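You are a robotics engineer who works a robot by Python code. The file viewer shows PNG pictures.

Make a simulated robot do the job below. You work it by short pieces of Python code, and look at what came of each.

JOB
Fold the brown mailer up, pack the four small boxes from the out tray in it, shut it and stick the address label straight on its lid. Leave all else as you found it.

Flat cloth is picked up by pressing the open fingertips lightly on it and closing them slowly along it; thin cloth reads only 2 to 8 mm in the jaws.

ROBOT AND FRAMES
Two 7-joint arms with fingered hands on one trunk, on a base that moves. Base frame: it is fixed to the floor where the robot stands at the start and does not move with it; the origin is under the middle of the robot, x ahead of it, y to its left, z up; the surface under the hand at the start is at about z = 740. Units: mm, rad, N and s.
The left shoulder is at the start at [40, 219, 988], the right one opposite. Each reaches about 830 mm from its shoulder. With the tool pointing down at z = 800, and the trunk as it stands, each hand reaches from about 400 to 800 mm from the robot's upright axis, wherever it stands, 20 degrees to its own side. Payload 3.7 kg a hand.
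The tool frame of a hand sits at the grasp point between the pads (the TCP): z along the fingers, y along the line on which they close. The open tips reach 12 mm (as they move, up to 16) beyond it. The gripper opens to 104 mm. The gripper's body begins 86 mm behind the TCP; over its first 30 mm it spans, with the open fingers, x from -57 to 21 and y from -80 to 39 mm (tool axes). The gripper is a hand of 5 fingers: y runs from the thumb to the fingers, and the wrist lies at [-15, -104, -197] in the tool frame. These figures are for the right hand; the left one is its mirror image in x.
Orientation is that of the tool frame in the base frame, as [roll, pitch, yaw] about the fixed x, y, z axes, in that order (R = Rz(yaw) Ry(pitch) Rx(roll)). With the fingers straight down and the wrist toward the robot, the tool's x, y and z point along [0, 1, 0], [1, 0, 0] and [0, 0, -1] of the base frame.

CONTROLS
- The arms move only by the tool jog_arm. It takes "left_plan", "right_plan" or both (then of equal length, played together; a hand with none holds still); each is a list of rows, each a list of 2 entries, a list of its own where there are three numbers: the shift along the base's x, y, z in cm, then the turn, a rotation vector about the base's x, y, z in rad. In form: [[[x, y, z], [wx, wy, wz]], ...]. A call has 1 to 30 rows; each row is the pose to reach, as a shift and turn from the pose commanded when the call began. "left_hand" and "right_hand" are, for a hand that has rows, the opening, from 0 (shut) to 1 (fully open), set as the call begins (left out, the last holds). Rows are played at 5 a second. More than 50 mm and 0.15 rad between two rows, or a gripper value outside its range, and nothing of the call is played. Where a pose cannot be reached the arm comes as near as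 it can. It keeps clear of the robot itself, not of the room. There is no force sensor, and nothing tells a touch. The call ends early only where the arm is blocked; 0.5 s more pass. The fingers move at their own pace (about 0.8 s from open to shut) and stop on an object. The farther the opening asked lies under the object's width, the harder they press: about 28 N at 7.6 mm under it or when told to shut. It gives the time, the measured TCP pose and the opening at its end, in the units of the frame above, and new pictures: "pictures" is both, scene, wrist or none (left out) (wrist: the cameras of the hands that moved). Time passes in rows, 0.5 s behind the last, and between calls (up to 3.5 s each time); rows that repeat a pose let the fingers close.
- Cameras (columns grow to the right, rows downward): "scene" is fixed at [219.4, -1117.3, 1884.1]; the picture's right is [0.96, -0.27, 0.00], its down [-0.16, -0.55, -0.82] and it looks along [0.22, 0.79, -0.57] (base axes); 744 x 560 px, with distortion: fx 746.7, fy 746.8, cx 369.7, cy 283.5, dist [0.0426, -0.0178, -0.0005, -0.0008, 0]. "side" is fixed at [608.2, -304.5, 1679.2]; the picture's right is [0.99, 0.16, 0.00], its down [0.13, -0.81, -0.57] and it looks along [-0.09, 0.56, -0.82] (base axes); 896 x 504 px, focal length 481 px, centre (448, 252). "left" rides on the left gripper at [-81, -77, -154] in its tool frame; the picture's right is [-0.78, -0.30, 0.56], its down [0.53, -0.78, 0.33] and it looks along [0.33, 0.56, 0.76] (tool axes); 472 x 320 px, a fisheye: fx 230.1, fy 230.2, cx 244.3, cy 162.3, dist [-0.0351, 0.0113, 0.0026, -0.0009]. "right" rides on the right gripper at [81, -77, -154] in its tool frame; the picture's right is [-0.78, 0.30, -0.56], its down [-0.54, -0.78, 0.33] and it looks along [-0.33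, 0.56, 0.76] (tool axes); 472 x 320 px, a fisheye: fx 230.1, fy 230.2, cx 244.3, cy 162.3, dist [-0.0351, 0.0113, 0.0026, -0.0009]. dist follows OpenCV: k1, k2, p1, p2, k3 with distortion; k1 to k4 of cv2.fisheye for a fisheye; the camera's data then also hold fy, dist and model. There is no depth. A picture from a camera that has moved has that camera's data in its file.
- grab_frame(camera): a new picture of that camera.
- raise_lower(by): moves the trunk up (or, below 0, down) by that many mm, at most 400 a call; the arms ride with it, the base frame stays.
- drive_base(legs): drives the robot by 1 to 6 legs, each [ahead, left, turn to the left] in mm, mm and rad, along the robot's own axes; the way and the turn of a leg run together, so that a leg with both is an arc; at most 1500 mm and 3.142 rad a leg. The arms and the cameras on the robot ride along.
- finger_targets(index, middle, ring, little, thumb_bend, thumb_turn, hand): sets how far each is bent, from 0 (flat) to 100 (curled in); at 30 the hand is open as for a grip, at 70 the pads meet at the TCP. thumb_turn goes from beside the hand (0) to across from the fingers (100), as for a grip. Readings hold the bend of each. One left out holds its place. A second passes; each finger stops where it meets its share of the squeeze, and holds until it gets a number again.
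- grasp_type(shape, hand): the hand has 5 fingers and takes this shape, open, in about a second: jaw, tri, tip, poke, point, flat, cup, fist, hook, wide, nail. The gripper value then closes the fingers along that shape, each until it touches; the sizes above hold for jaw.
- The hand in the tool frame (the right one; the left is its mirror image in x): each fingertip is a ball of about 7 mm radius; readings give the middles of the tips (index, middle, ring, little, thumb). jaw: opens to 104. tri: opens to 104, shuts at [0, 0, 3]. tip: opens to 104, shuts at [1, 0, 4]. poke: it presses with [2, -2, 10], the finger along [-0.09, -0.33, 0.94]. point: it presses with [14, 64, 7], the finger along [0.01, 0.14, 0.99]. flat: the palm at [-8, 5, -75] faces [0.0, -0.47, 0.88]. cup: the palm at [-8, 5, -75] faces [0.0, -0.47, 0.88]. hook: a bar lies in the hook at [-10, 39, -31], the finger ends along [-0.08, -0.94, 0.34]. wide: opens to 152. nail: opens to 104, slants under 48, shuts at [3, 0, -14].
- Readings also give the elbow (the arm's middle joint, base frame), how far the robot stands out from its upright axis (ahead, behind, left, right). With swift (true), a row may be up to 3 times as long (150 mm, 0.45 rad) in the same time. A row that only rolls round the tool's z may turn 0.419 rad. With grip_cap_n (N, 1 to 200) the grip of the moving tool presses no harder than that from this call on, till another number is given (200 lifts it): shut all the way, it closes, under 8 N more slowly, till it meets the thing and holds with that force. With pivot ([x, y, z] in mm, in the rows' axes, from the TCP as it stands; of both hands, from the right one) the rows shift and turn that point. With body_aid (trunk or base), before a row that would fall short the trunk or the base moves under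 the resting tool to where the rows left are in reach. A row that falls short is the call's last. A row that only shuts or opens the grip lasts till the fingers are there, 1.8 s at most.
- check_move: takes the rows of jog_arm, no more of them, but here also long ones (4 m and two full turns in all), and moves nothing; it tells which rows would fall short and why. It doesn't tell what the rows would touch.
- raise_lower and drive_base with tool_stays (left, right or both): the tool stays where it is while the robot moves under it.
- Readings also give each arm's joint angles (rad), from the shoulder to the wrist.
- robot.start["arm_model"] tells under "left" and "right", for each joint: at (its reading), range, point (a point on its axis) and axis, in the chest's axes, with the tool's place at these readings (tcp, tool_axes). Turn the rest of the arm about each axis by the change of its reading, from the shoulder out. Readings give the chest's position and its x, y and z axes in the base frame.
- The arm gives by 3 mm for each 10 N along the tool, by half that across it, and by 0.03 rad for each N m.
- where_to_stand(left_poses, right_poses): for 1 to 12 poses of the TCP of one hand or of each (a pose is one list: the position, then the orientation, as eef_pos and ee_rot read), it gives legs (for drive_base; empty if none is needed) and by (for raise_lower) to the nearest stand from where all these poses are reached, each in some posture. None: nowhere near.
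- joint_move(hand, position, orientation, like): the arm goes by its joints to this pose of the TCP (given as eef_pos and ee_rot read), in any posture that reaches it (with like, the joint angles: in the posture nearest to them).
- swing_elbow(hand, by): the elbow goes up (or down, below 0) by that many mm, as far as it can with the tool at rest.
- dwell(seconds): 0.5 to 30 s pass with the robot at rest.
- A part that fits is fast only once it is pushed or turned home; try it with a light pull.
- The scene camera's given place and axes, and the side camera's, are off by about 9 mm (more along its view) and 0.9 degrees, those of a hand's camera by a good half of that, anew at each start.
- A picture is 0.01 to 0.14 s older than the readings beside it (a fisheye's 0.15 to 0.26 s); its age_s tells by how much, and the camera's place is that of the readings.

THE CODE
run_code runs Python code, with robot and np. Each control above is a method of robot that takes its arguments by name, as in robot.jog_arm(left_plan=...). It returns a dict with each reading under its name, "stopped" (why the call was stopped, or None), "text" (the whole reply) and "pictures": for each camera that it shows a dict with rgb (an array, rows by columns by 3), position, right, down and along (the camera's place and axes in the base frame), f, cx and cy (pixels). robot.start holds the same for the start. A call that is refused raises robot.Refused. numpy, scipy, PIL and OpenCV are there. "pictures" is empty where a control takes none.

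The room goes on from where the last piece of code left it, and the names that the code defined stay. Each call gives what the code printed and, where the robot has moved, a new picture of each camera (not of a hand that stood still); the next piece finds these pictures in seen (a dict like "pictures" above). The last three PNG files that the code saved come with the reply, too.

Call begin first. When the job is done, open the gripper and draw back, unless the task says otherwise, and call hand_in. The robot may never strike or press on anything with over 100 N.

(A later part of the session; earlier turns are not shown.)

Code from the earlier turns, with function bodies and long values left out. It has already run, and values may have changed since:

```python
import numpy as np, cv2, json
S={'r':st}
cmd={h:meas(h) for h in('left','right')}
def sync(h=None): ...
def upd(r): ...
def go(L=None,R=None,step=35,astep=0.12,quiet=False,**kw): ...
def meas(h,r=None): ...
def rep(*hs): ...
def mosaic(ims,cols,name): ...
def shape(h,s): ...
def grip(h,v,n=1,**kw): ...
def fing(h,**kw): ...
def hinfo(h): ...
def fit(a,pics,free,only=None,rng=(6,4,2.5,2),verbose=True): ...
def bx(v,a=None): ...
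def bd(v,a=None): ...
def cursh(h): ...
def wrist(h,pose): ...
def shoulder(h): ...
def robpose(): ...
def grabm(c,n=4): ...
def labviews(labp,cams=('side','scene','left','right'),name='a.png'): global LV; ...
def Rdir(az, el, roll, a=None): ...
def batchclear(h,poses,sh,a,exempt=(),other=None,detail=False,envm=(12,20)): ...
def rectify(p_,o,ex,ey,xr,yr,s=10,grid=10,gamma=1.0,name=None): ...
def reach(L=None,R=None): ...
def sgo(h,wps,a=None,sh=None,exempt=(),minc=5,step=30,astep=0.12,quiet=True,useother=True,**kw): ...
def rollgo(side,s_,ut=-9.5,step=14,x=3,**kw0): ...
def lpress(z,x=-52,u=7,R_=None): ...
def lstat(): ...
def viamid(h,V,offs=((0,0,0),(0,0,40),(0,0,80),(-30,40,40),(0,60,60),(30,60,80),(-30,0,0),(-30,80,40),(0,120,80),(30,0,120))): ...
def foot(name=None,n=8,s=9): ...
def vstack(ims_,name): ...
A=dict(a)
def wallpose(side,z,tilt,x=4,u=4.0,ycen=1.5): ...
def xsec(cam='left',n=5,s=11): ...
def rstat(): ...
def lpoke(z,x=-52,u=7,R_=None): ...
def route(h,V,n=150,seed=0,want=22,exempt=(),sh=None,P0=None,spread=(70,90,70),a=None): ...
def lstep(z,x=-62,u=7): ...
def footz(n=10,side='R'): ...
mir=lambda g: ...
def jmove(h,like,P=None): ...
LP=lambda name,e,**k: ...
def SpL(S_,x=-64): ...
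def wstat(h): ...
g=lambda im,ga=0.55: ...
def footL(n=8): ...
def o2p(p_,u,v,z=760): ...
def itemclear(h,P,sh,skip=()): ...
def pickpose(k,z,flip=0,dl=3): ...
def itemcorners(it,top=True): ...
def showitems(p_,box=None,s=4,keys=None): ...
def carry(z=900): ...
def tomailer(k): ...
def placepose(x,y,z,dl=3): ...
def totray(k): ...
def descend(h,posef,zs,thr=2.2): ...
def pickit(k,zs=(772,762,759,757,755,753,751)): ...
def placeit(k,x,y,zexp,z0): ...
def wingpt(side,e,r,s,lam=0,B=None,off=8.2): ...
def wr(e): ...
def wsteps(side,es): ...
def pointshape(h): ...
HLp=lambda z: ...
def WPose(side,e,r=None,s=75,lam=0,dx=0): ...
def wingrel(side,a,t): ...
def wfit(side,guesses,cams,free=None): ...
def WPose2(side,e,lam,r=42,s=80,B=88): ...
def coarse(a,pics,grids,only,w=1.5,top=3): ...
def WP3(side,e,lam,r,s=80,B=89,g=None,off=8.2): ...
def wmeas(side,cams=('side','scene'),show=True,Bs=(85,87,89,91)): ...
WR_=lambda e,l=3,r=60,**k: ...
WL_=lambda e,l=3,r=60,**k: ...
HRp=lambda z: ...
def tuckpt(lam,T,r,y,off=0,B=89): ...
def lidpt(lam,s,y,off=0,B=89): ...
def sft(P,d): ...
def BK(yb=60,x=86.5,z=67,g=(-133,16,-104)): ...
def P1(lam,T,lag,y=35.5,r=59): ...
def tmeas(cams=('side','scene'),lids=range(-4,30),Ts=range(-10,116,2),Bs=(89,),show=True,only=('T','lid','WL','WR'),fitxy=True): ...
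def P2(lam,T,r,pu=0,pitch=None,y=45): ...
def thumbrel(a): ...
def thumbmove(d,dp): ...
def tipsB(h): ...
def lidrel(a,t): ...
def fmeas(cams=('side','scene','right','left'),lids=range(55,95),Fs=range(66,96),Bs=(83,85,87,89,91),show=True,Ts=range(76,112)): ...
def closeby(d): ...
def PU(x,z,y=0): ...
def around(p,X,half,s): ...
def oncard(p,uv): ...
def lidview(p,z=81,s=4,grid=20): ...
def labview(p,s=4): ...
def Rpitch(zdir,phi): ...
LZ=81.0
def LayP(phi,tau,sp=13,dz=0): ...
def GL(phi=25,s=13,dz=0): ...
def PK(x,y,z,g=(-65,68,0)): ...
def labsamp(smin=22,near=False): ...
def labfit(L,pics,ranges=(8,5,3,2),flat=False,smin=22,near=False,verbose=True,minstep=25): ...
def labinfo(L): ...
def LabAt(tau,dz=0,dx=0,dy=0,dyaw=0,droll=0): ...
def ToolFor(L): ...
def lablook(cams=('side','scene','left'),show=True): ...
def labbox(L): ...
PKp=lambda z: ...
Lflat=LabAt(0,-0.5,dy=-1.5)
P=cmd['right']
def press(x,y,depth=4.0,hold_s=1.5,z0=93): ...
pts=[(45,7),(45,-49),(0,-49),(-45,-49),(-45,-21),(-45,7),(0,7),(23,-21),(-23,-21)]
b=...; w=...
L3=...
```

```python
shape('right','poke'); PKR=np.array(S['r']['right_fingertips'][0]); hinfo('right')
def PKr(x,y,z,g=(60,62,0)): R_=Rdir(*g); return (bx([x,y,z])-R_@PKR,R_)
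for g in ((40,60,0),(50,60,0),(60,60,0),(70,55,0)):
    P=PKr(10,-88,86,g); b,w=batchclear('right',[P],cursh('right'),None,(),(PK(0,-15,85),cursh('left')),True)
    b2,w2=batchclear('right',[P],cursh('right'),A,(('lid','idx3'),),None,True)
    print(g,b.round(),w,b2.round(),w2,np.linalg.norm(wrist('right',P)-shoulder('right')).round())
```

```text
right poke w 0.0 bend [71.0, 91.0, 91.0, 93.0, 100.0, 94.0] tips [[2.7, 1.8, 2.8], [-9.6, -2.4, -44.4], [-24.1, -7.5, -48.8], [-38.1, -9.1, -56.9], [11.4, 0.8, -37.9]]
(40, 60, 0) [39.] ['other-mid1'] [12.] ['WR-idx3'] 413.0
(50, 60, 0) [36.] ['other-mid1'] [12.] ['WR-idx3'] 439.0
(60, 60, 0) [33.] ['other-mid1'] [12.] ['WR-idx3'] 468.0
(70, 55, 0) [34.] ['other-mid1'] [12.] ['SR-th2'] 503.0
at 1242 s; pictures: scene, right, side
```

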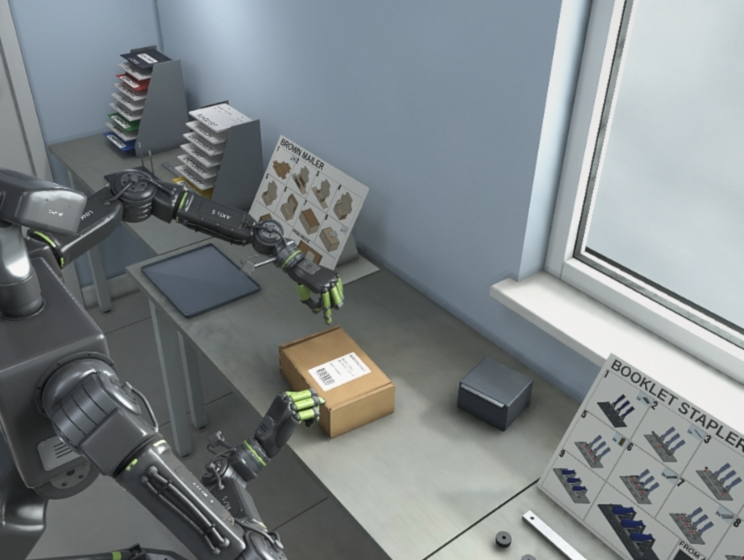

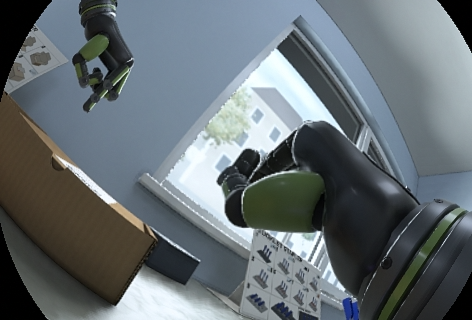

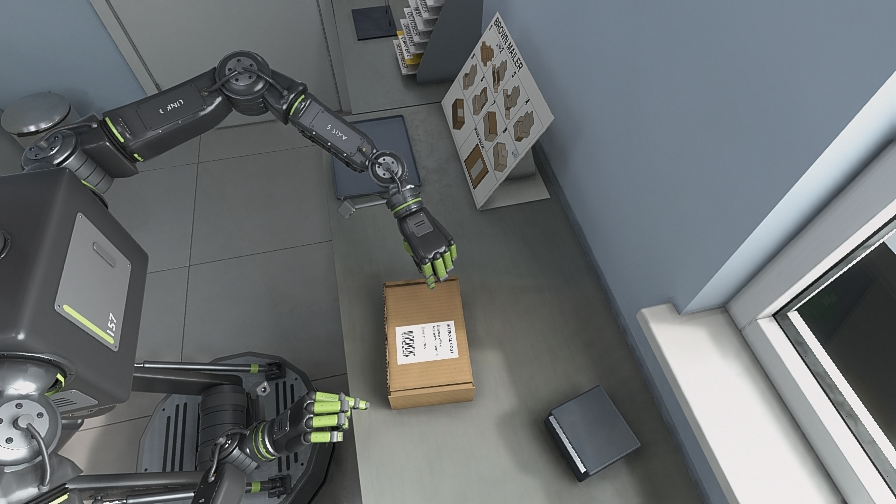

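```python
g=(50,60,0)
sgo('right',route('right',PKr(0,-90,115,g),n=60)); rep('right')
for z in (94,88,85,82):
    go(R=[PKr(0,-90,z,g)],step=6,quiet=True); e=(meas('right')[0]-cmd['right'][0])[2]; print(z,round(e,1))
    if e>3.5: break
sgo('left',[PK(0,-21,110),PK(0,-21,90)],minc=0,step=15)
for z in (87,85,83.5):
    go(L=[PK(0,-21,z)],step=2,quiet=True); e=(meas('left')[0]-cmd['left'][0])[2]; print(z,round(e,1),tipsB('left')[0])
    if e>1.8: break
go(L=[PK(0,-15,z)],step=1,quiet=True); print('after drag',(meas('left')[0]-cmd['left'][0]).round(1),tipsB('left')[0])
go(L=[PK(0,-15,100)],step=4,quiet=True)
sgo('left',[PK(20,60,LZ+70)],minc=5)
go(R=[PKr(0,-90,105,g)],step=5,quiet=True)
sgo('right',[sft(PKr(0,-90,150,g),[-110,-90,0])])
labviews(Lflat)
pics=[LV[c][0] for c in ('side','scene')]
a=fit(dict(A),pics,['x','y','yaw'],only=['base','SR','PR','PL','F','lid'],verbose=False); print({k:round(float(a[k]),2) for k in('x','y','yaw')},{k:round(float(A[k]),2) for k in('x','y','yaw')})
L3=labfit(Lflat,pics,ranges=(4,3,2),smin=5,near=True); labbox(L3)
```

```text
route clear 22 torso-wrist
right moved; least clearance 28 wp2 lid-idx3; err 2.0
right pos [  63.12 -213.58  857.  ] err [ 1.11  1.57 -0.52] rerr [0.29 0.2  0.14] w 0.0 q [1.57, 1.02, -1.98, 1.76, -0.09, 0.01, 1.58] elb [-275. -529. 1090.]
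94 -2.2
88 0.8
85 -0.0
82 4.3
left moved; least clearance 3 wp1 lid-idx3; err 1.8
87 0.1 [ -0.5 -18.9  87.3]
85 0.5 [ -1.3 -20.7  84.9]
83.5 1.8 [ -1.3 -20.7  84.7]
after drag [-1.  -0.6  1.6] [ -1.5 -16.5  84.9]
left moved; least clearance 20 wp0 lid-idx3; err 2.3
right moved; least clearance 20 wp0 lid-idx3; err 0.9
{'x': 72.16, 'y': -121.83, 'yaw': -6.31} {'x': 71.75, 'y': -121.65, 'yaw': -6.05}
n [60, 53] rms 0.18 bias [-0.1  -0.01]
corners (box frame) NL,NR,FR,FL [[-56.9, 18.8, 76.7], [-57.3, -58.2, 76.5], [57.7, -58.8, 80.1], [58.1, 18.2, 80.4]] far-edge yaw -0.30 long-axis yaw -0.31 tilt -1.8 roll 0.2
at 1260 s; pictures: scene, right, side, a.png
```

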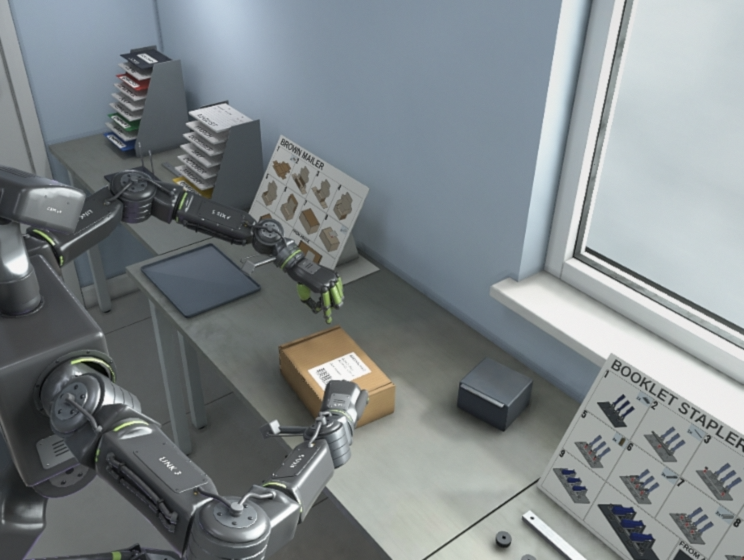

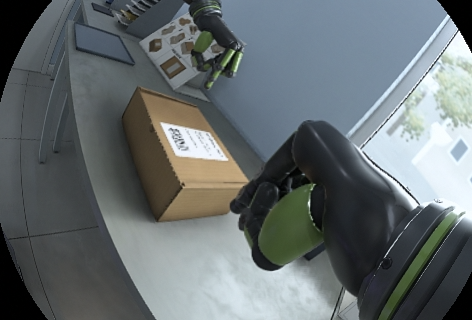

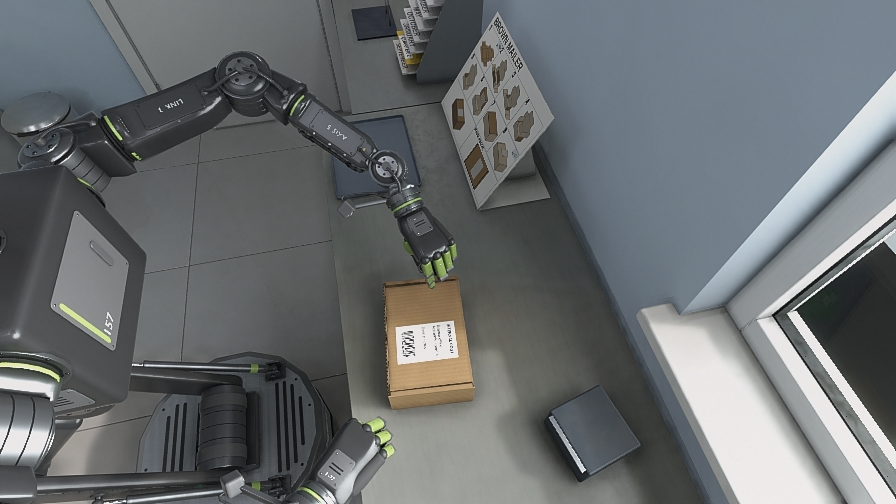

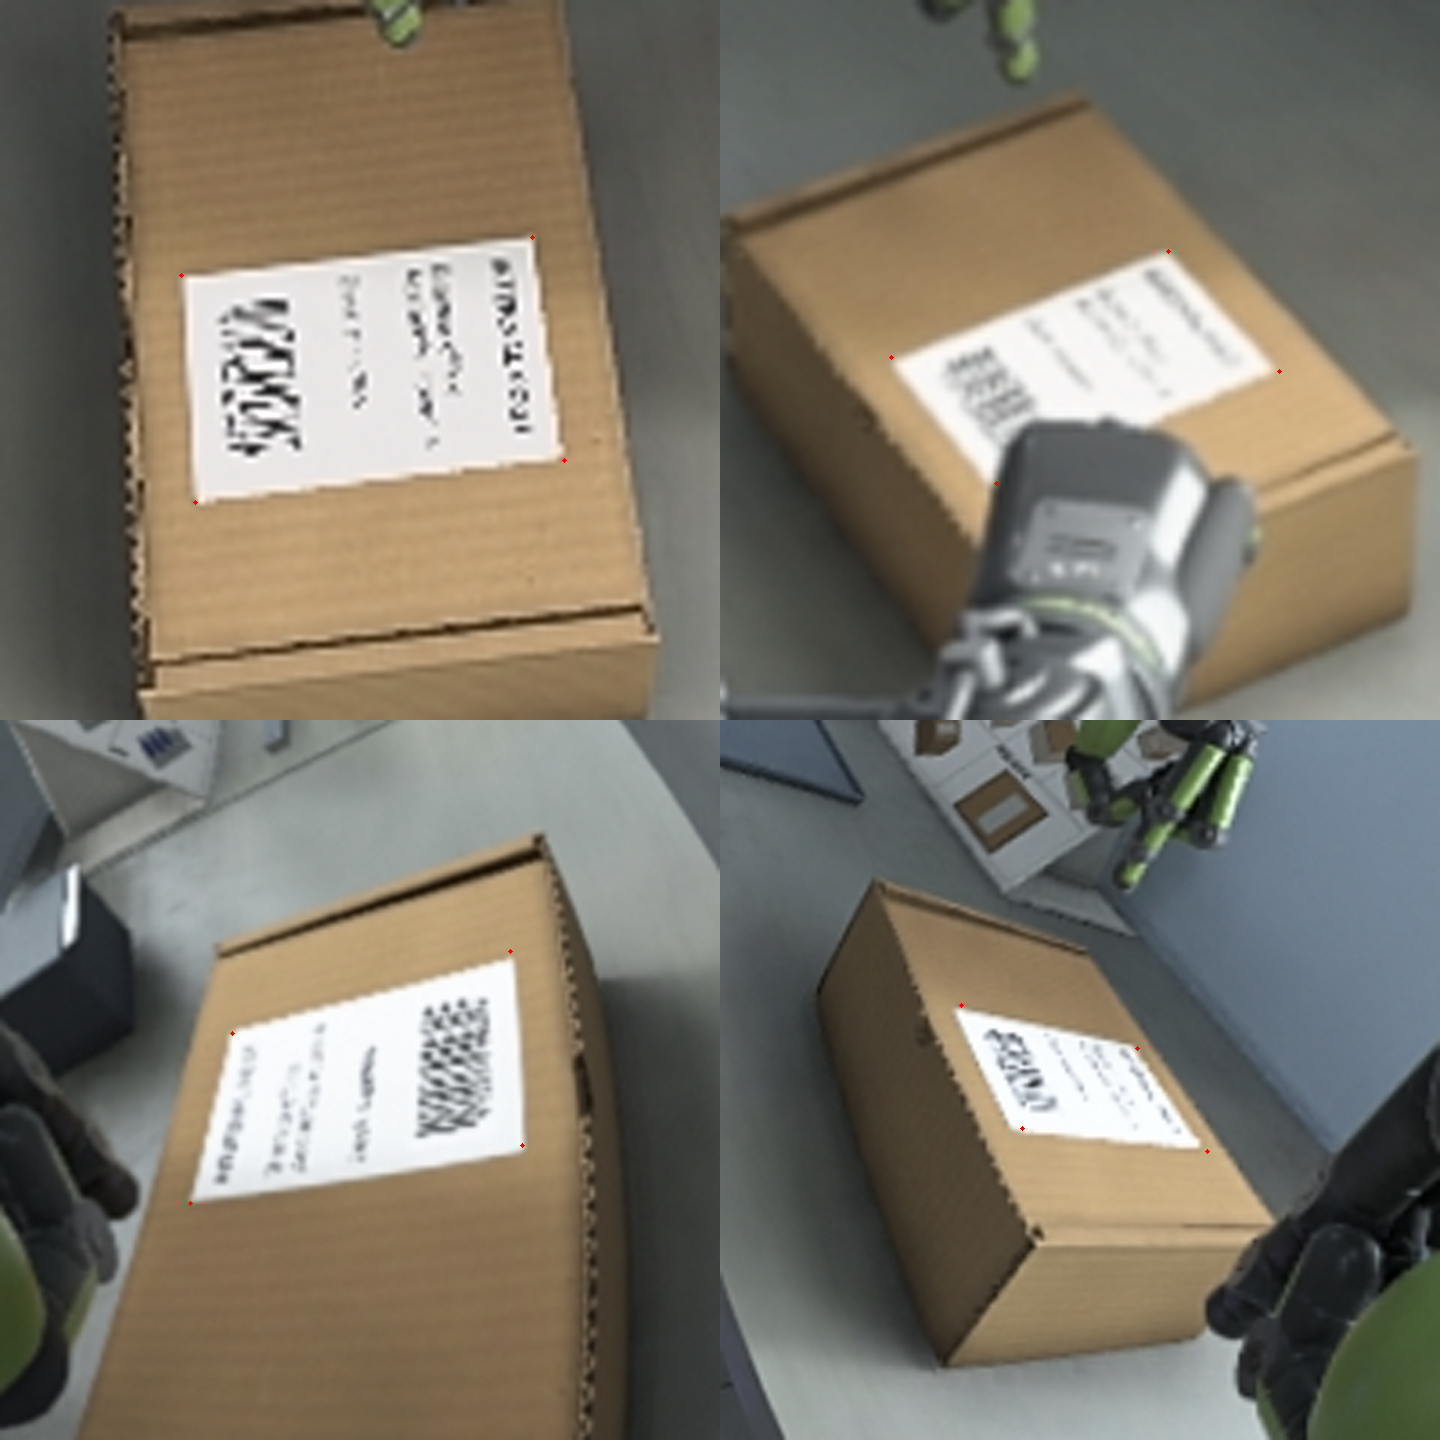

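```python
for h in ('left','right'):
    P=meas(h); ps=[(P[0]+[-dx,0,0],P[1]) for dx in range(0,150,10)]
    b,w=batchclear(h,ps,cursh(h),A,(('torso','*'),),None,True); print(h,b.min().round(),w[b.argmin()])
upd(robot.drive_base(legs=[[-330,0,0]])); sync(); print(robpose())
shape('left','jaw'); shape('right','jaw'); grip('left',1.0,3,grip_cap_n=200); grip('right',1.0,3,grip_cap_n=200)
upd(robot.dwell(seconds=20)); rep('left','right')
pics=[grabm(c,3) for c in ('side','scene')]
a=fit(dict(A),pics,['x','y','yaw'],only=['base','SR','PR','PL','F','lid'],verbose=False); A.update(a); print({k:round(float(a[k]),2) for k in('x','y','yaw')})
L3=labfit(Lflat,pics,ranges=(4,3,2),smin=5,near=True); labbox(L3)
st=robot.start['pictures']
mosaic([st['scene']['rgb'],pics[1]['rgb'],st['side']['rgb'],pics[0]['rgb']],2,'a.png')
mosaic([lidview(pics[0],z=79,s=4,grid=0)],1,'b.png')
```

```text
left 147.0 table-idx3
right 141.0 table-idx3
(array([-826.49,  -49.43]), np.float64(0.18805823058903925))
left pos [-231.05  -60.89  894.4 ] err [-2.6   0.51  1.8 ] rerr [-0.13 -0.16 -0.11] w 95.8 q [1.7, 0.41, -2.02, 1.22, -0.26, 0.5, 1.88] elb [-493.  278. 1131.]
right pos [-379.03 -306.24  890.7 ] err [-3.75  0.34 -0.2 ] rerr [ 0.16 -0.08  0.11] w 100.6 q [2.17, 1.49, -2.53, 2.08, -0.54, 0.18, 1.91] elb [-746. -584. 1111.]
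{'x': 71.87, 'y': -121.69, 'yaw': -6.33}
n [60, 60] rms 0.11 bias [-0.08  0.01]
corners (box frame) NL,NR,FR,FL [[-57.2, 18.4, 76.9], [-57.1, -58.6, 76.8], [57.8, -58.5, 80.2], [57.8, 18.5, 80.2]] far-edge yaw 0.02 long-axis yaw 0.02 tilt -1.7 roll 0.0
at 1286 s; pictures: scene, right, left, side, a.png, b.png
```

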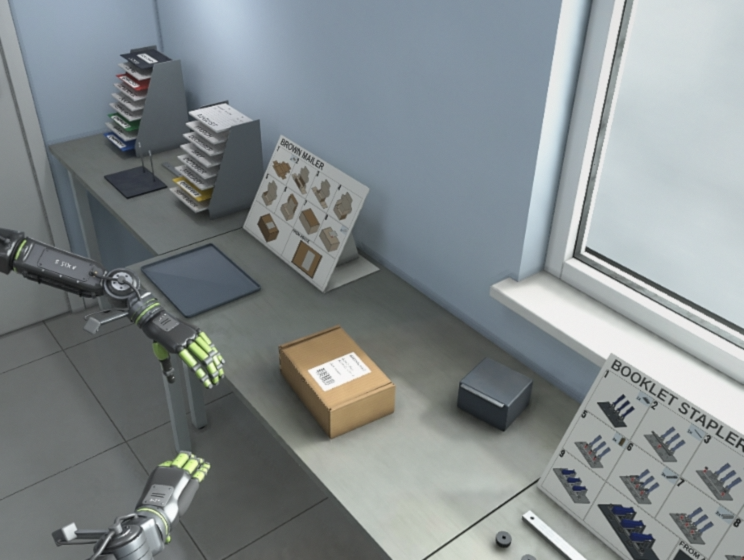

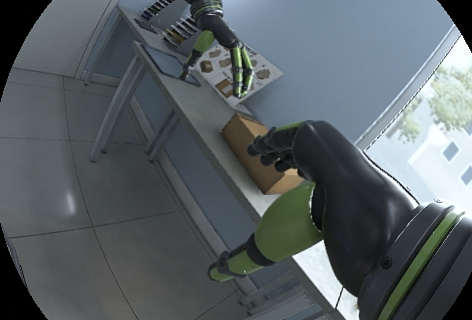

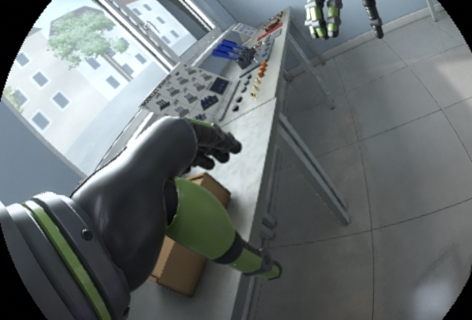

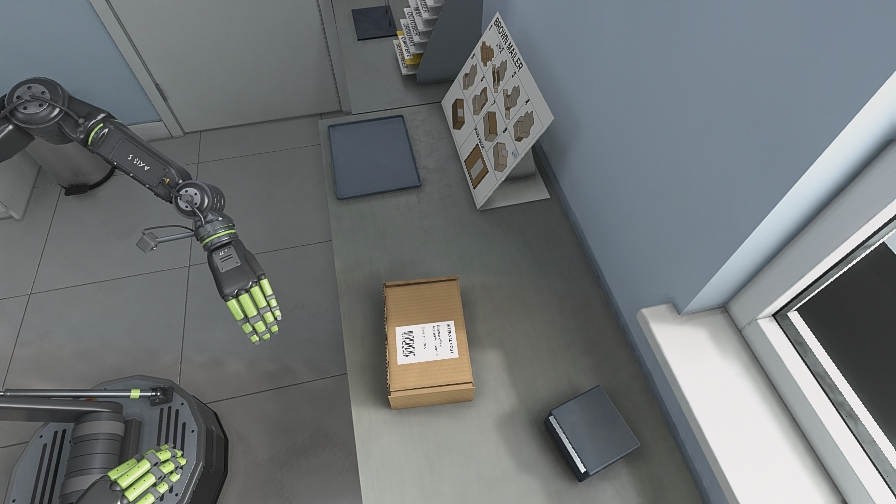

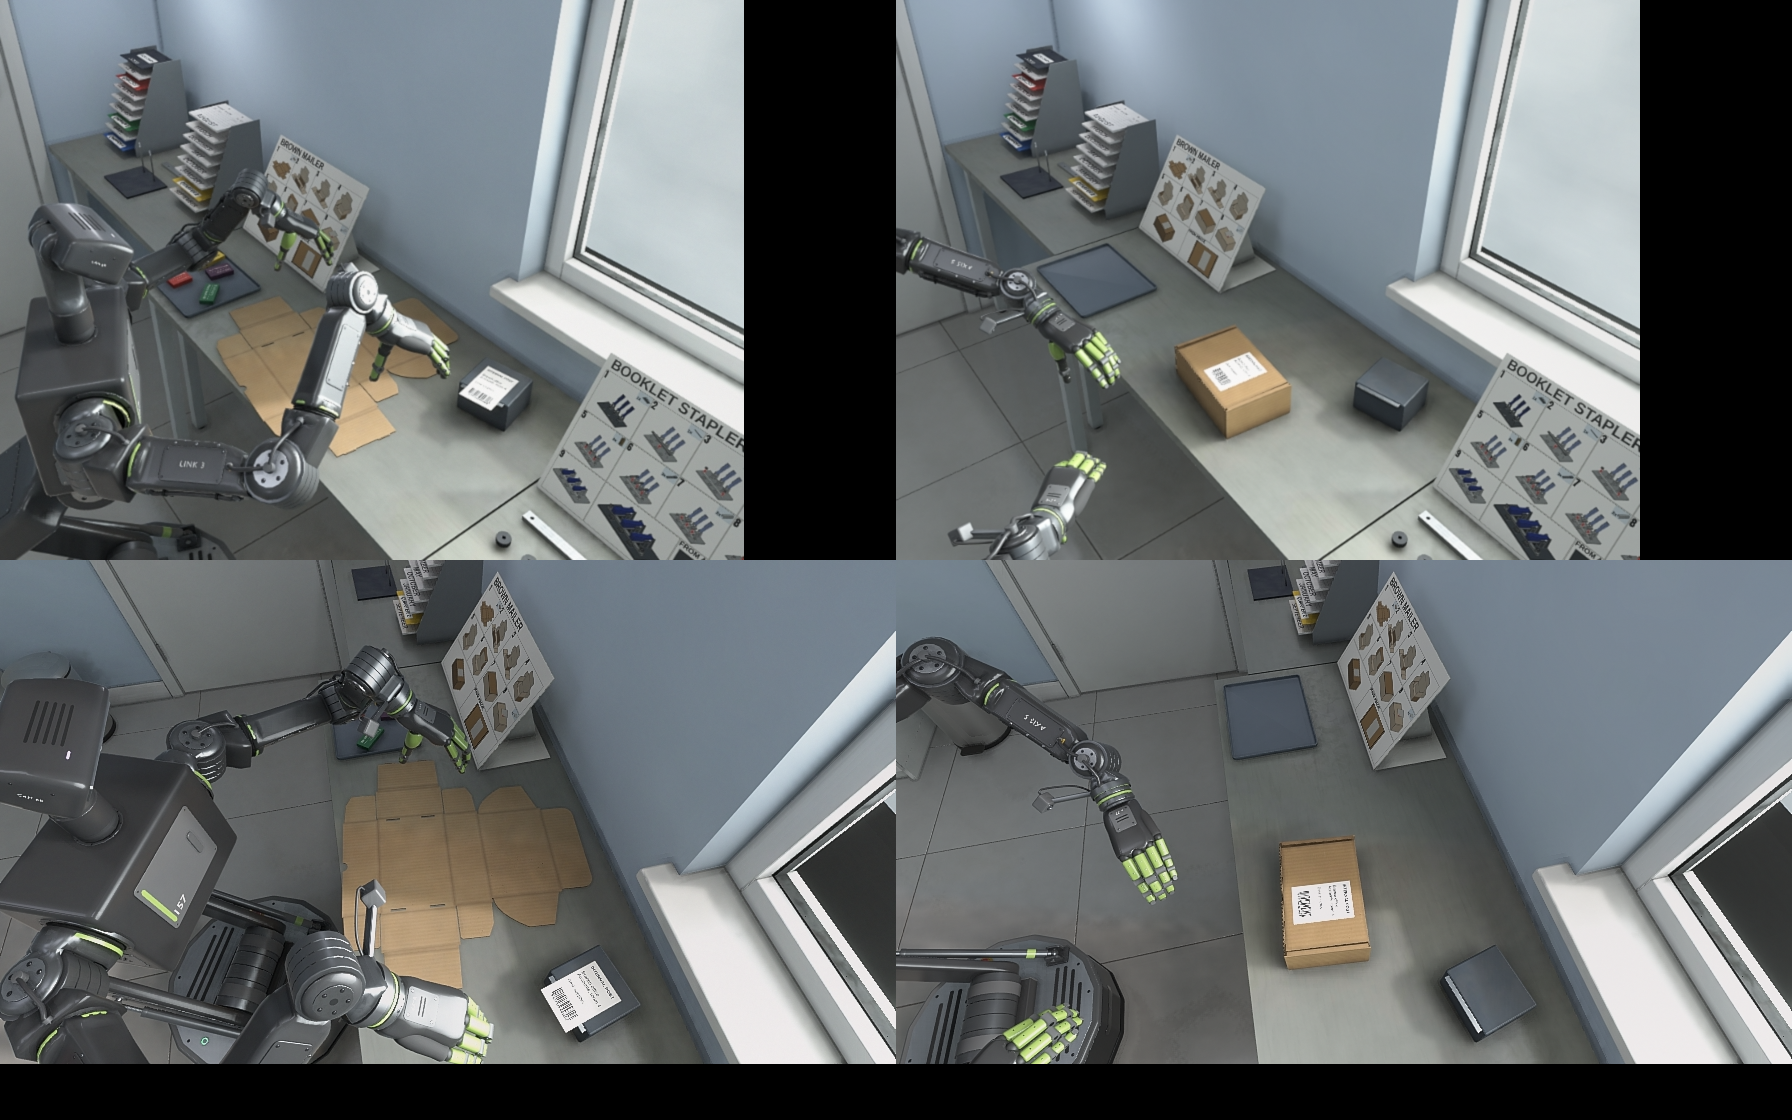

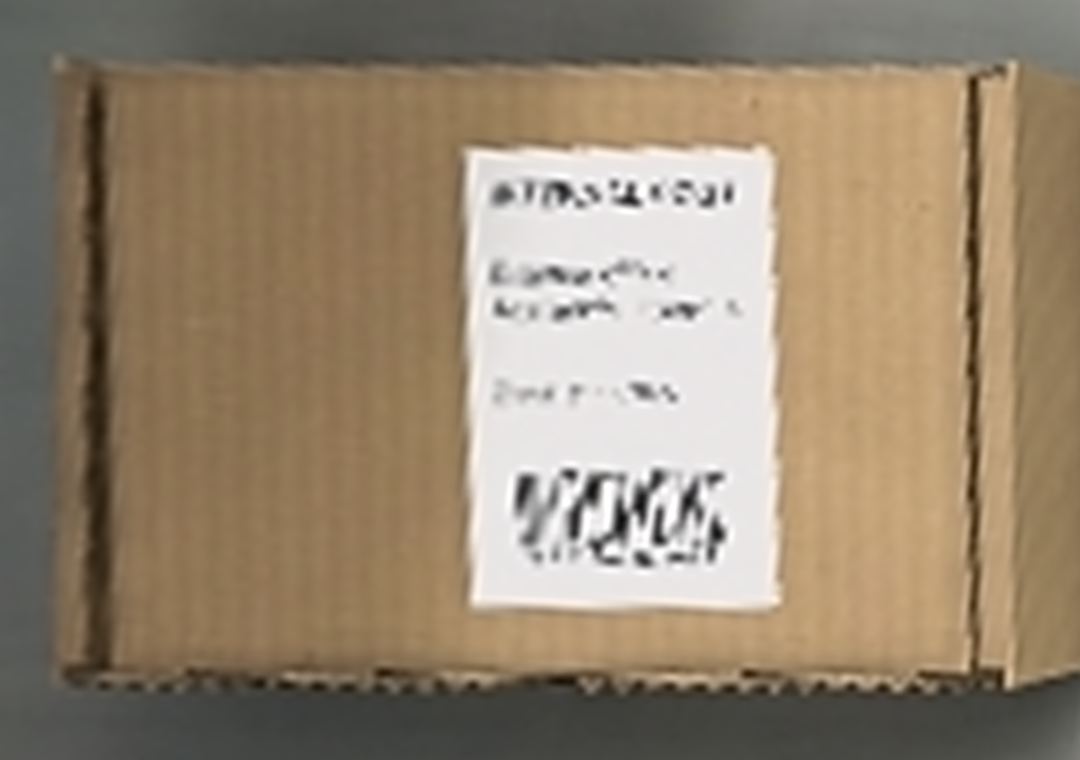

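Request:
hand_in()

```text
Handed in.
```

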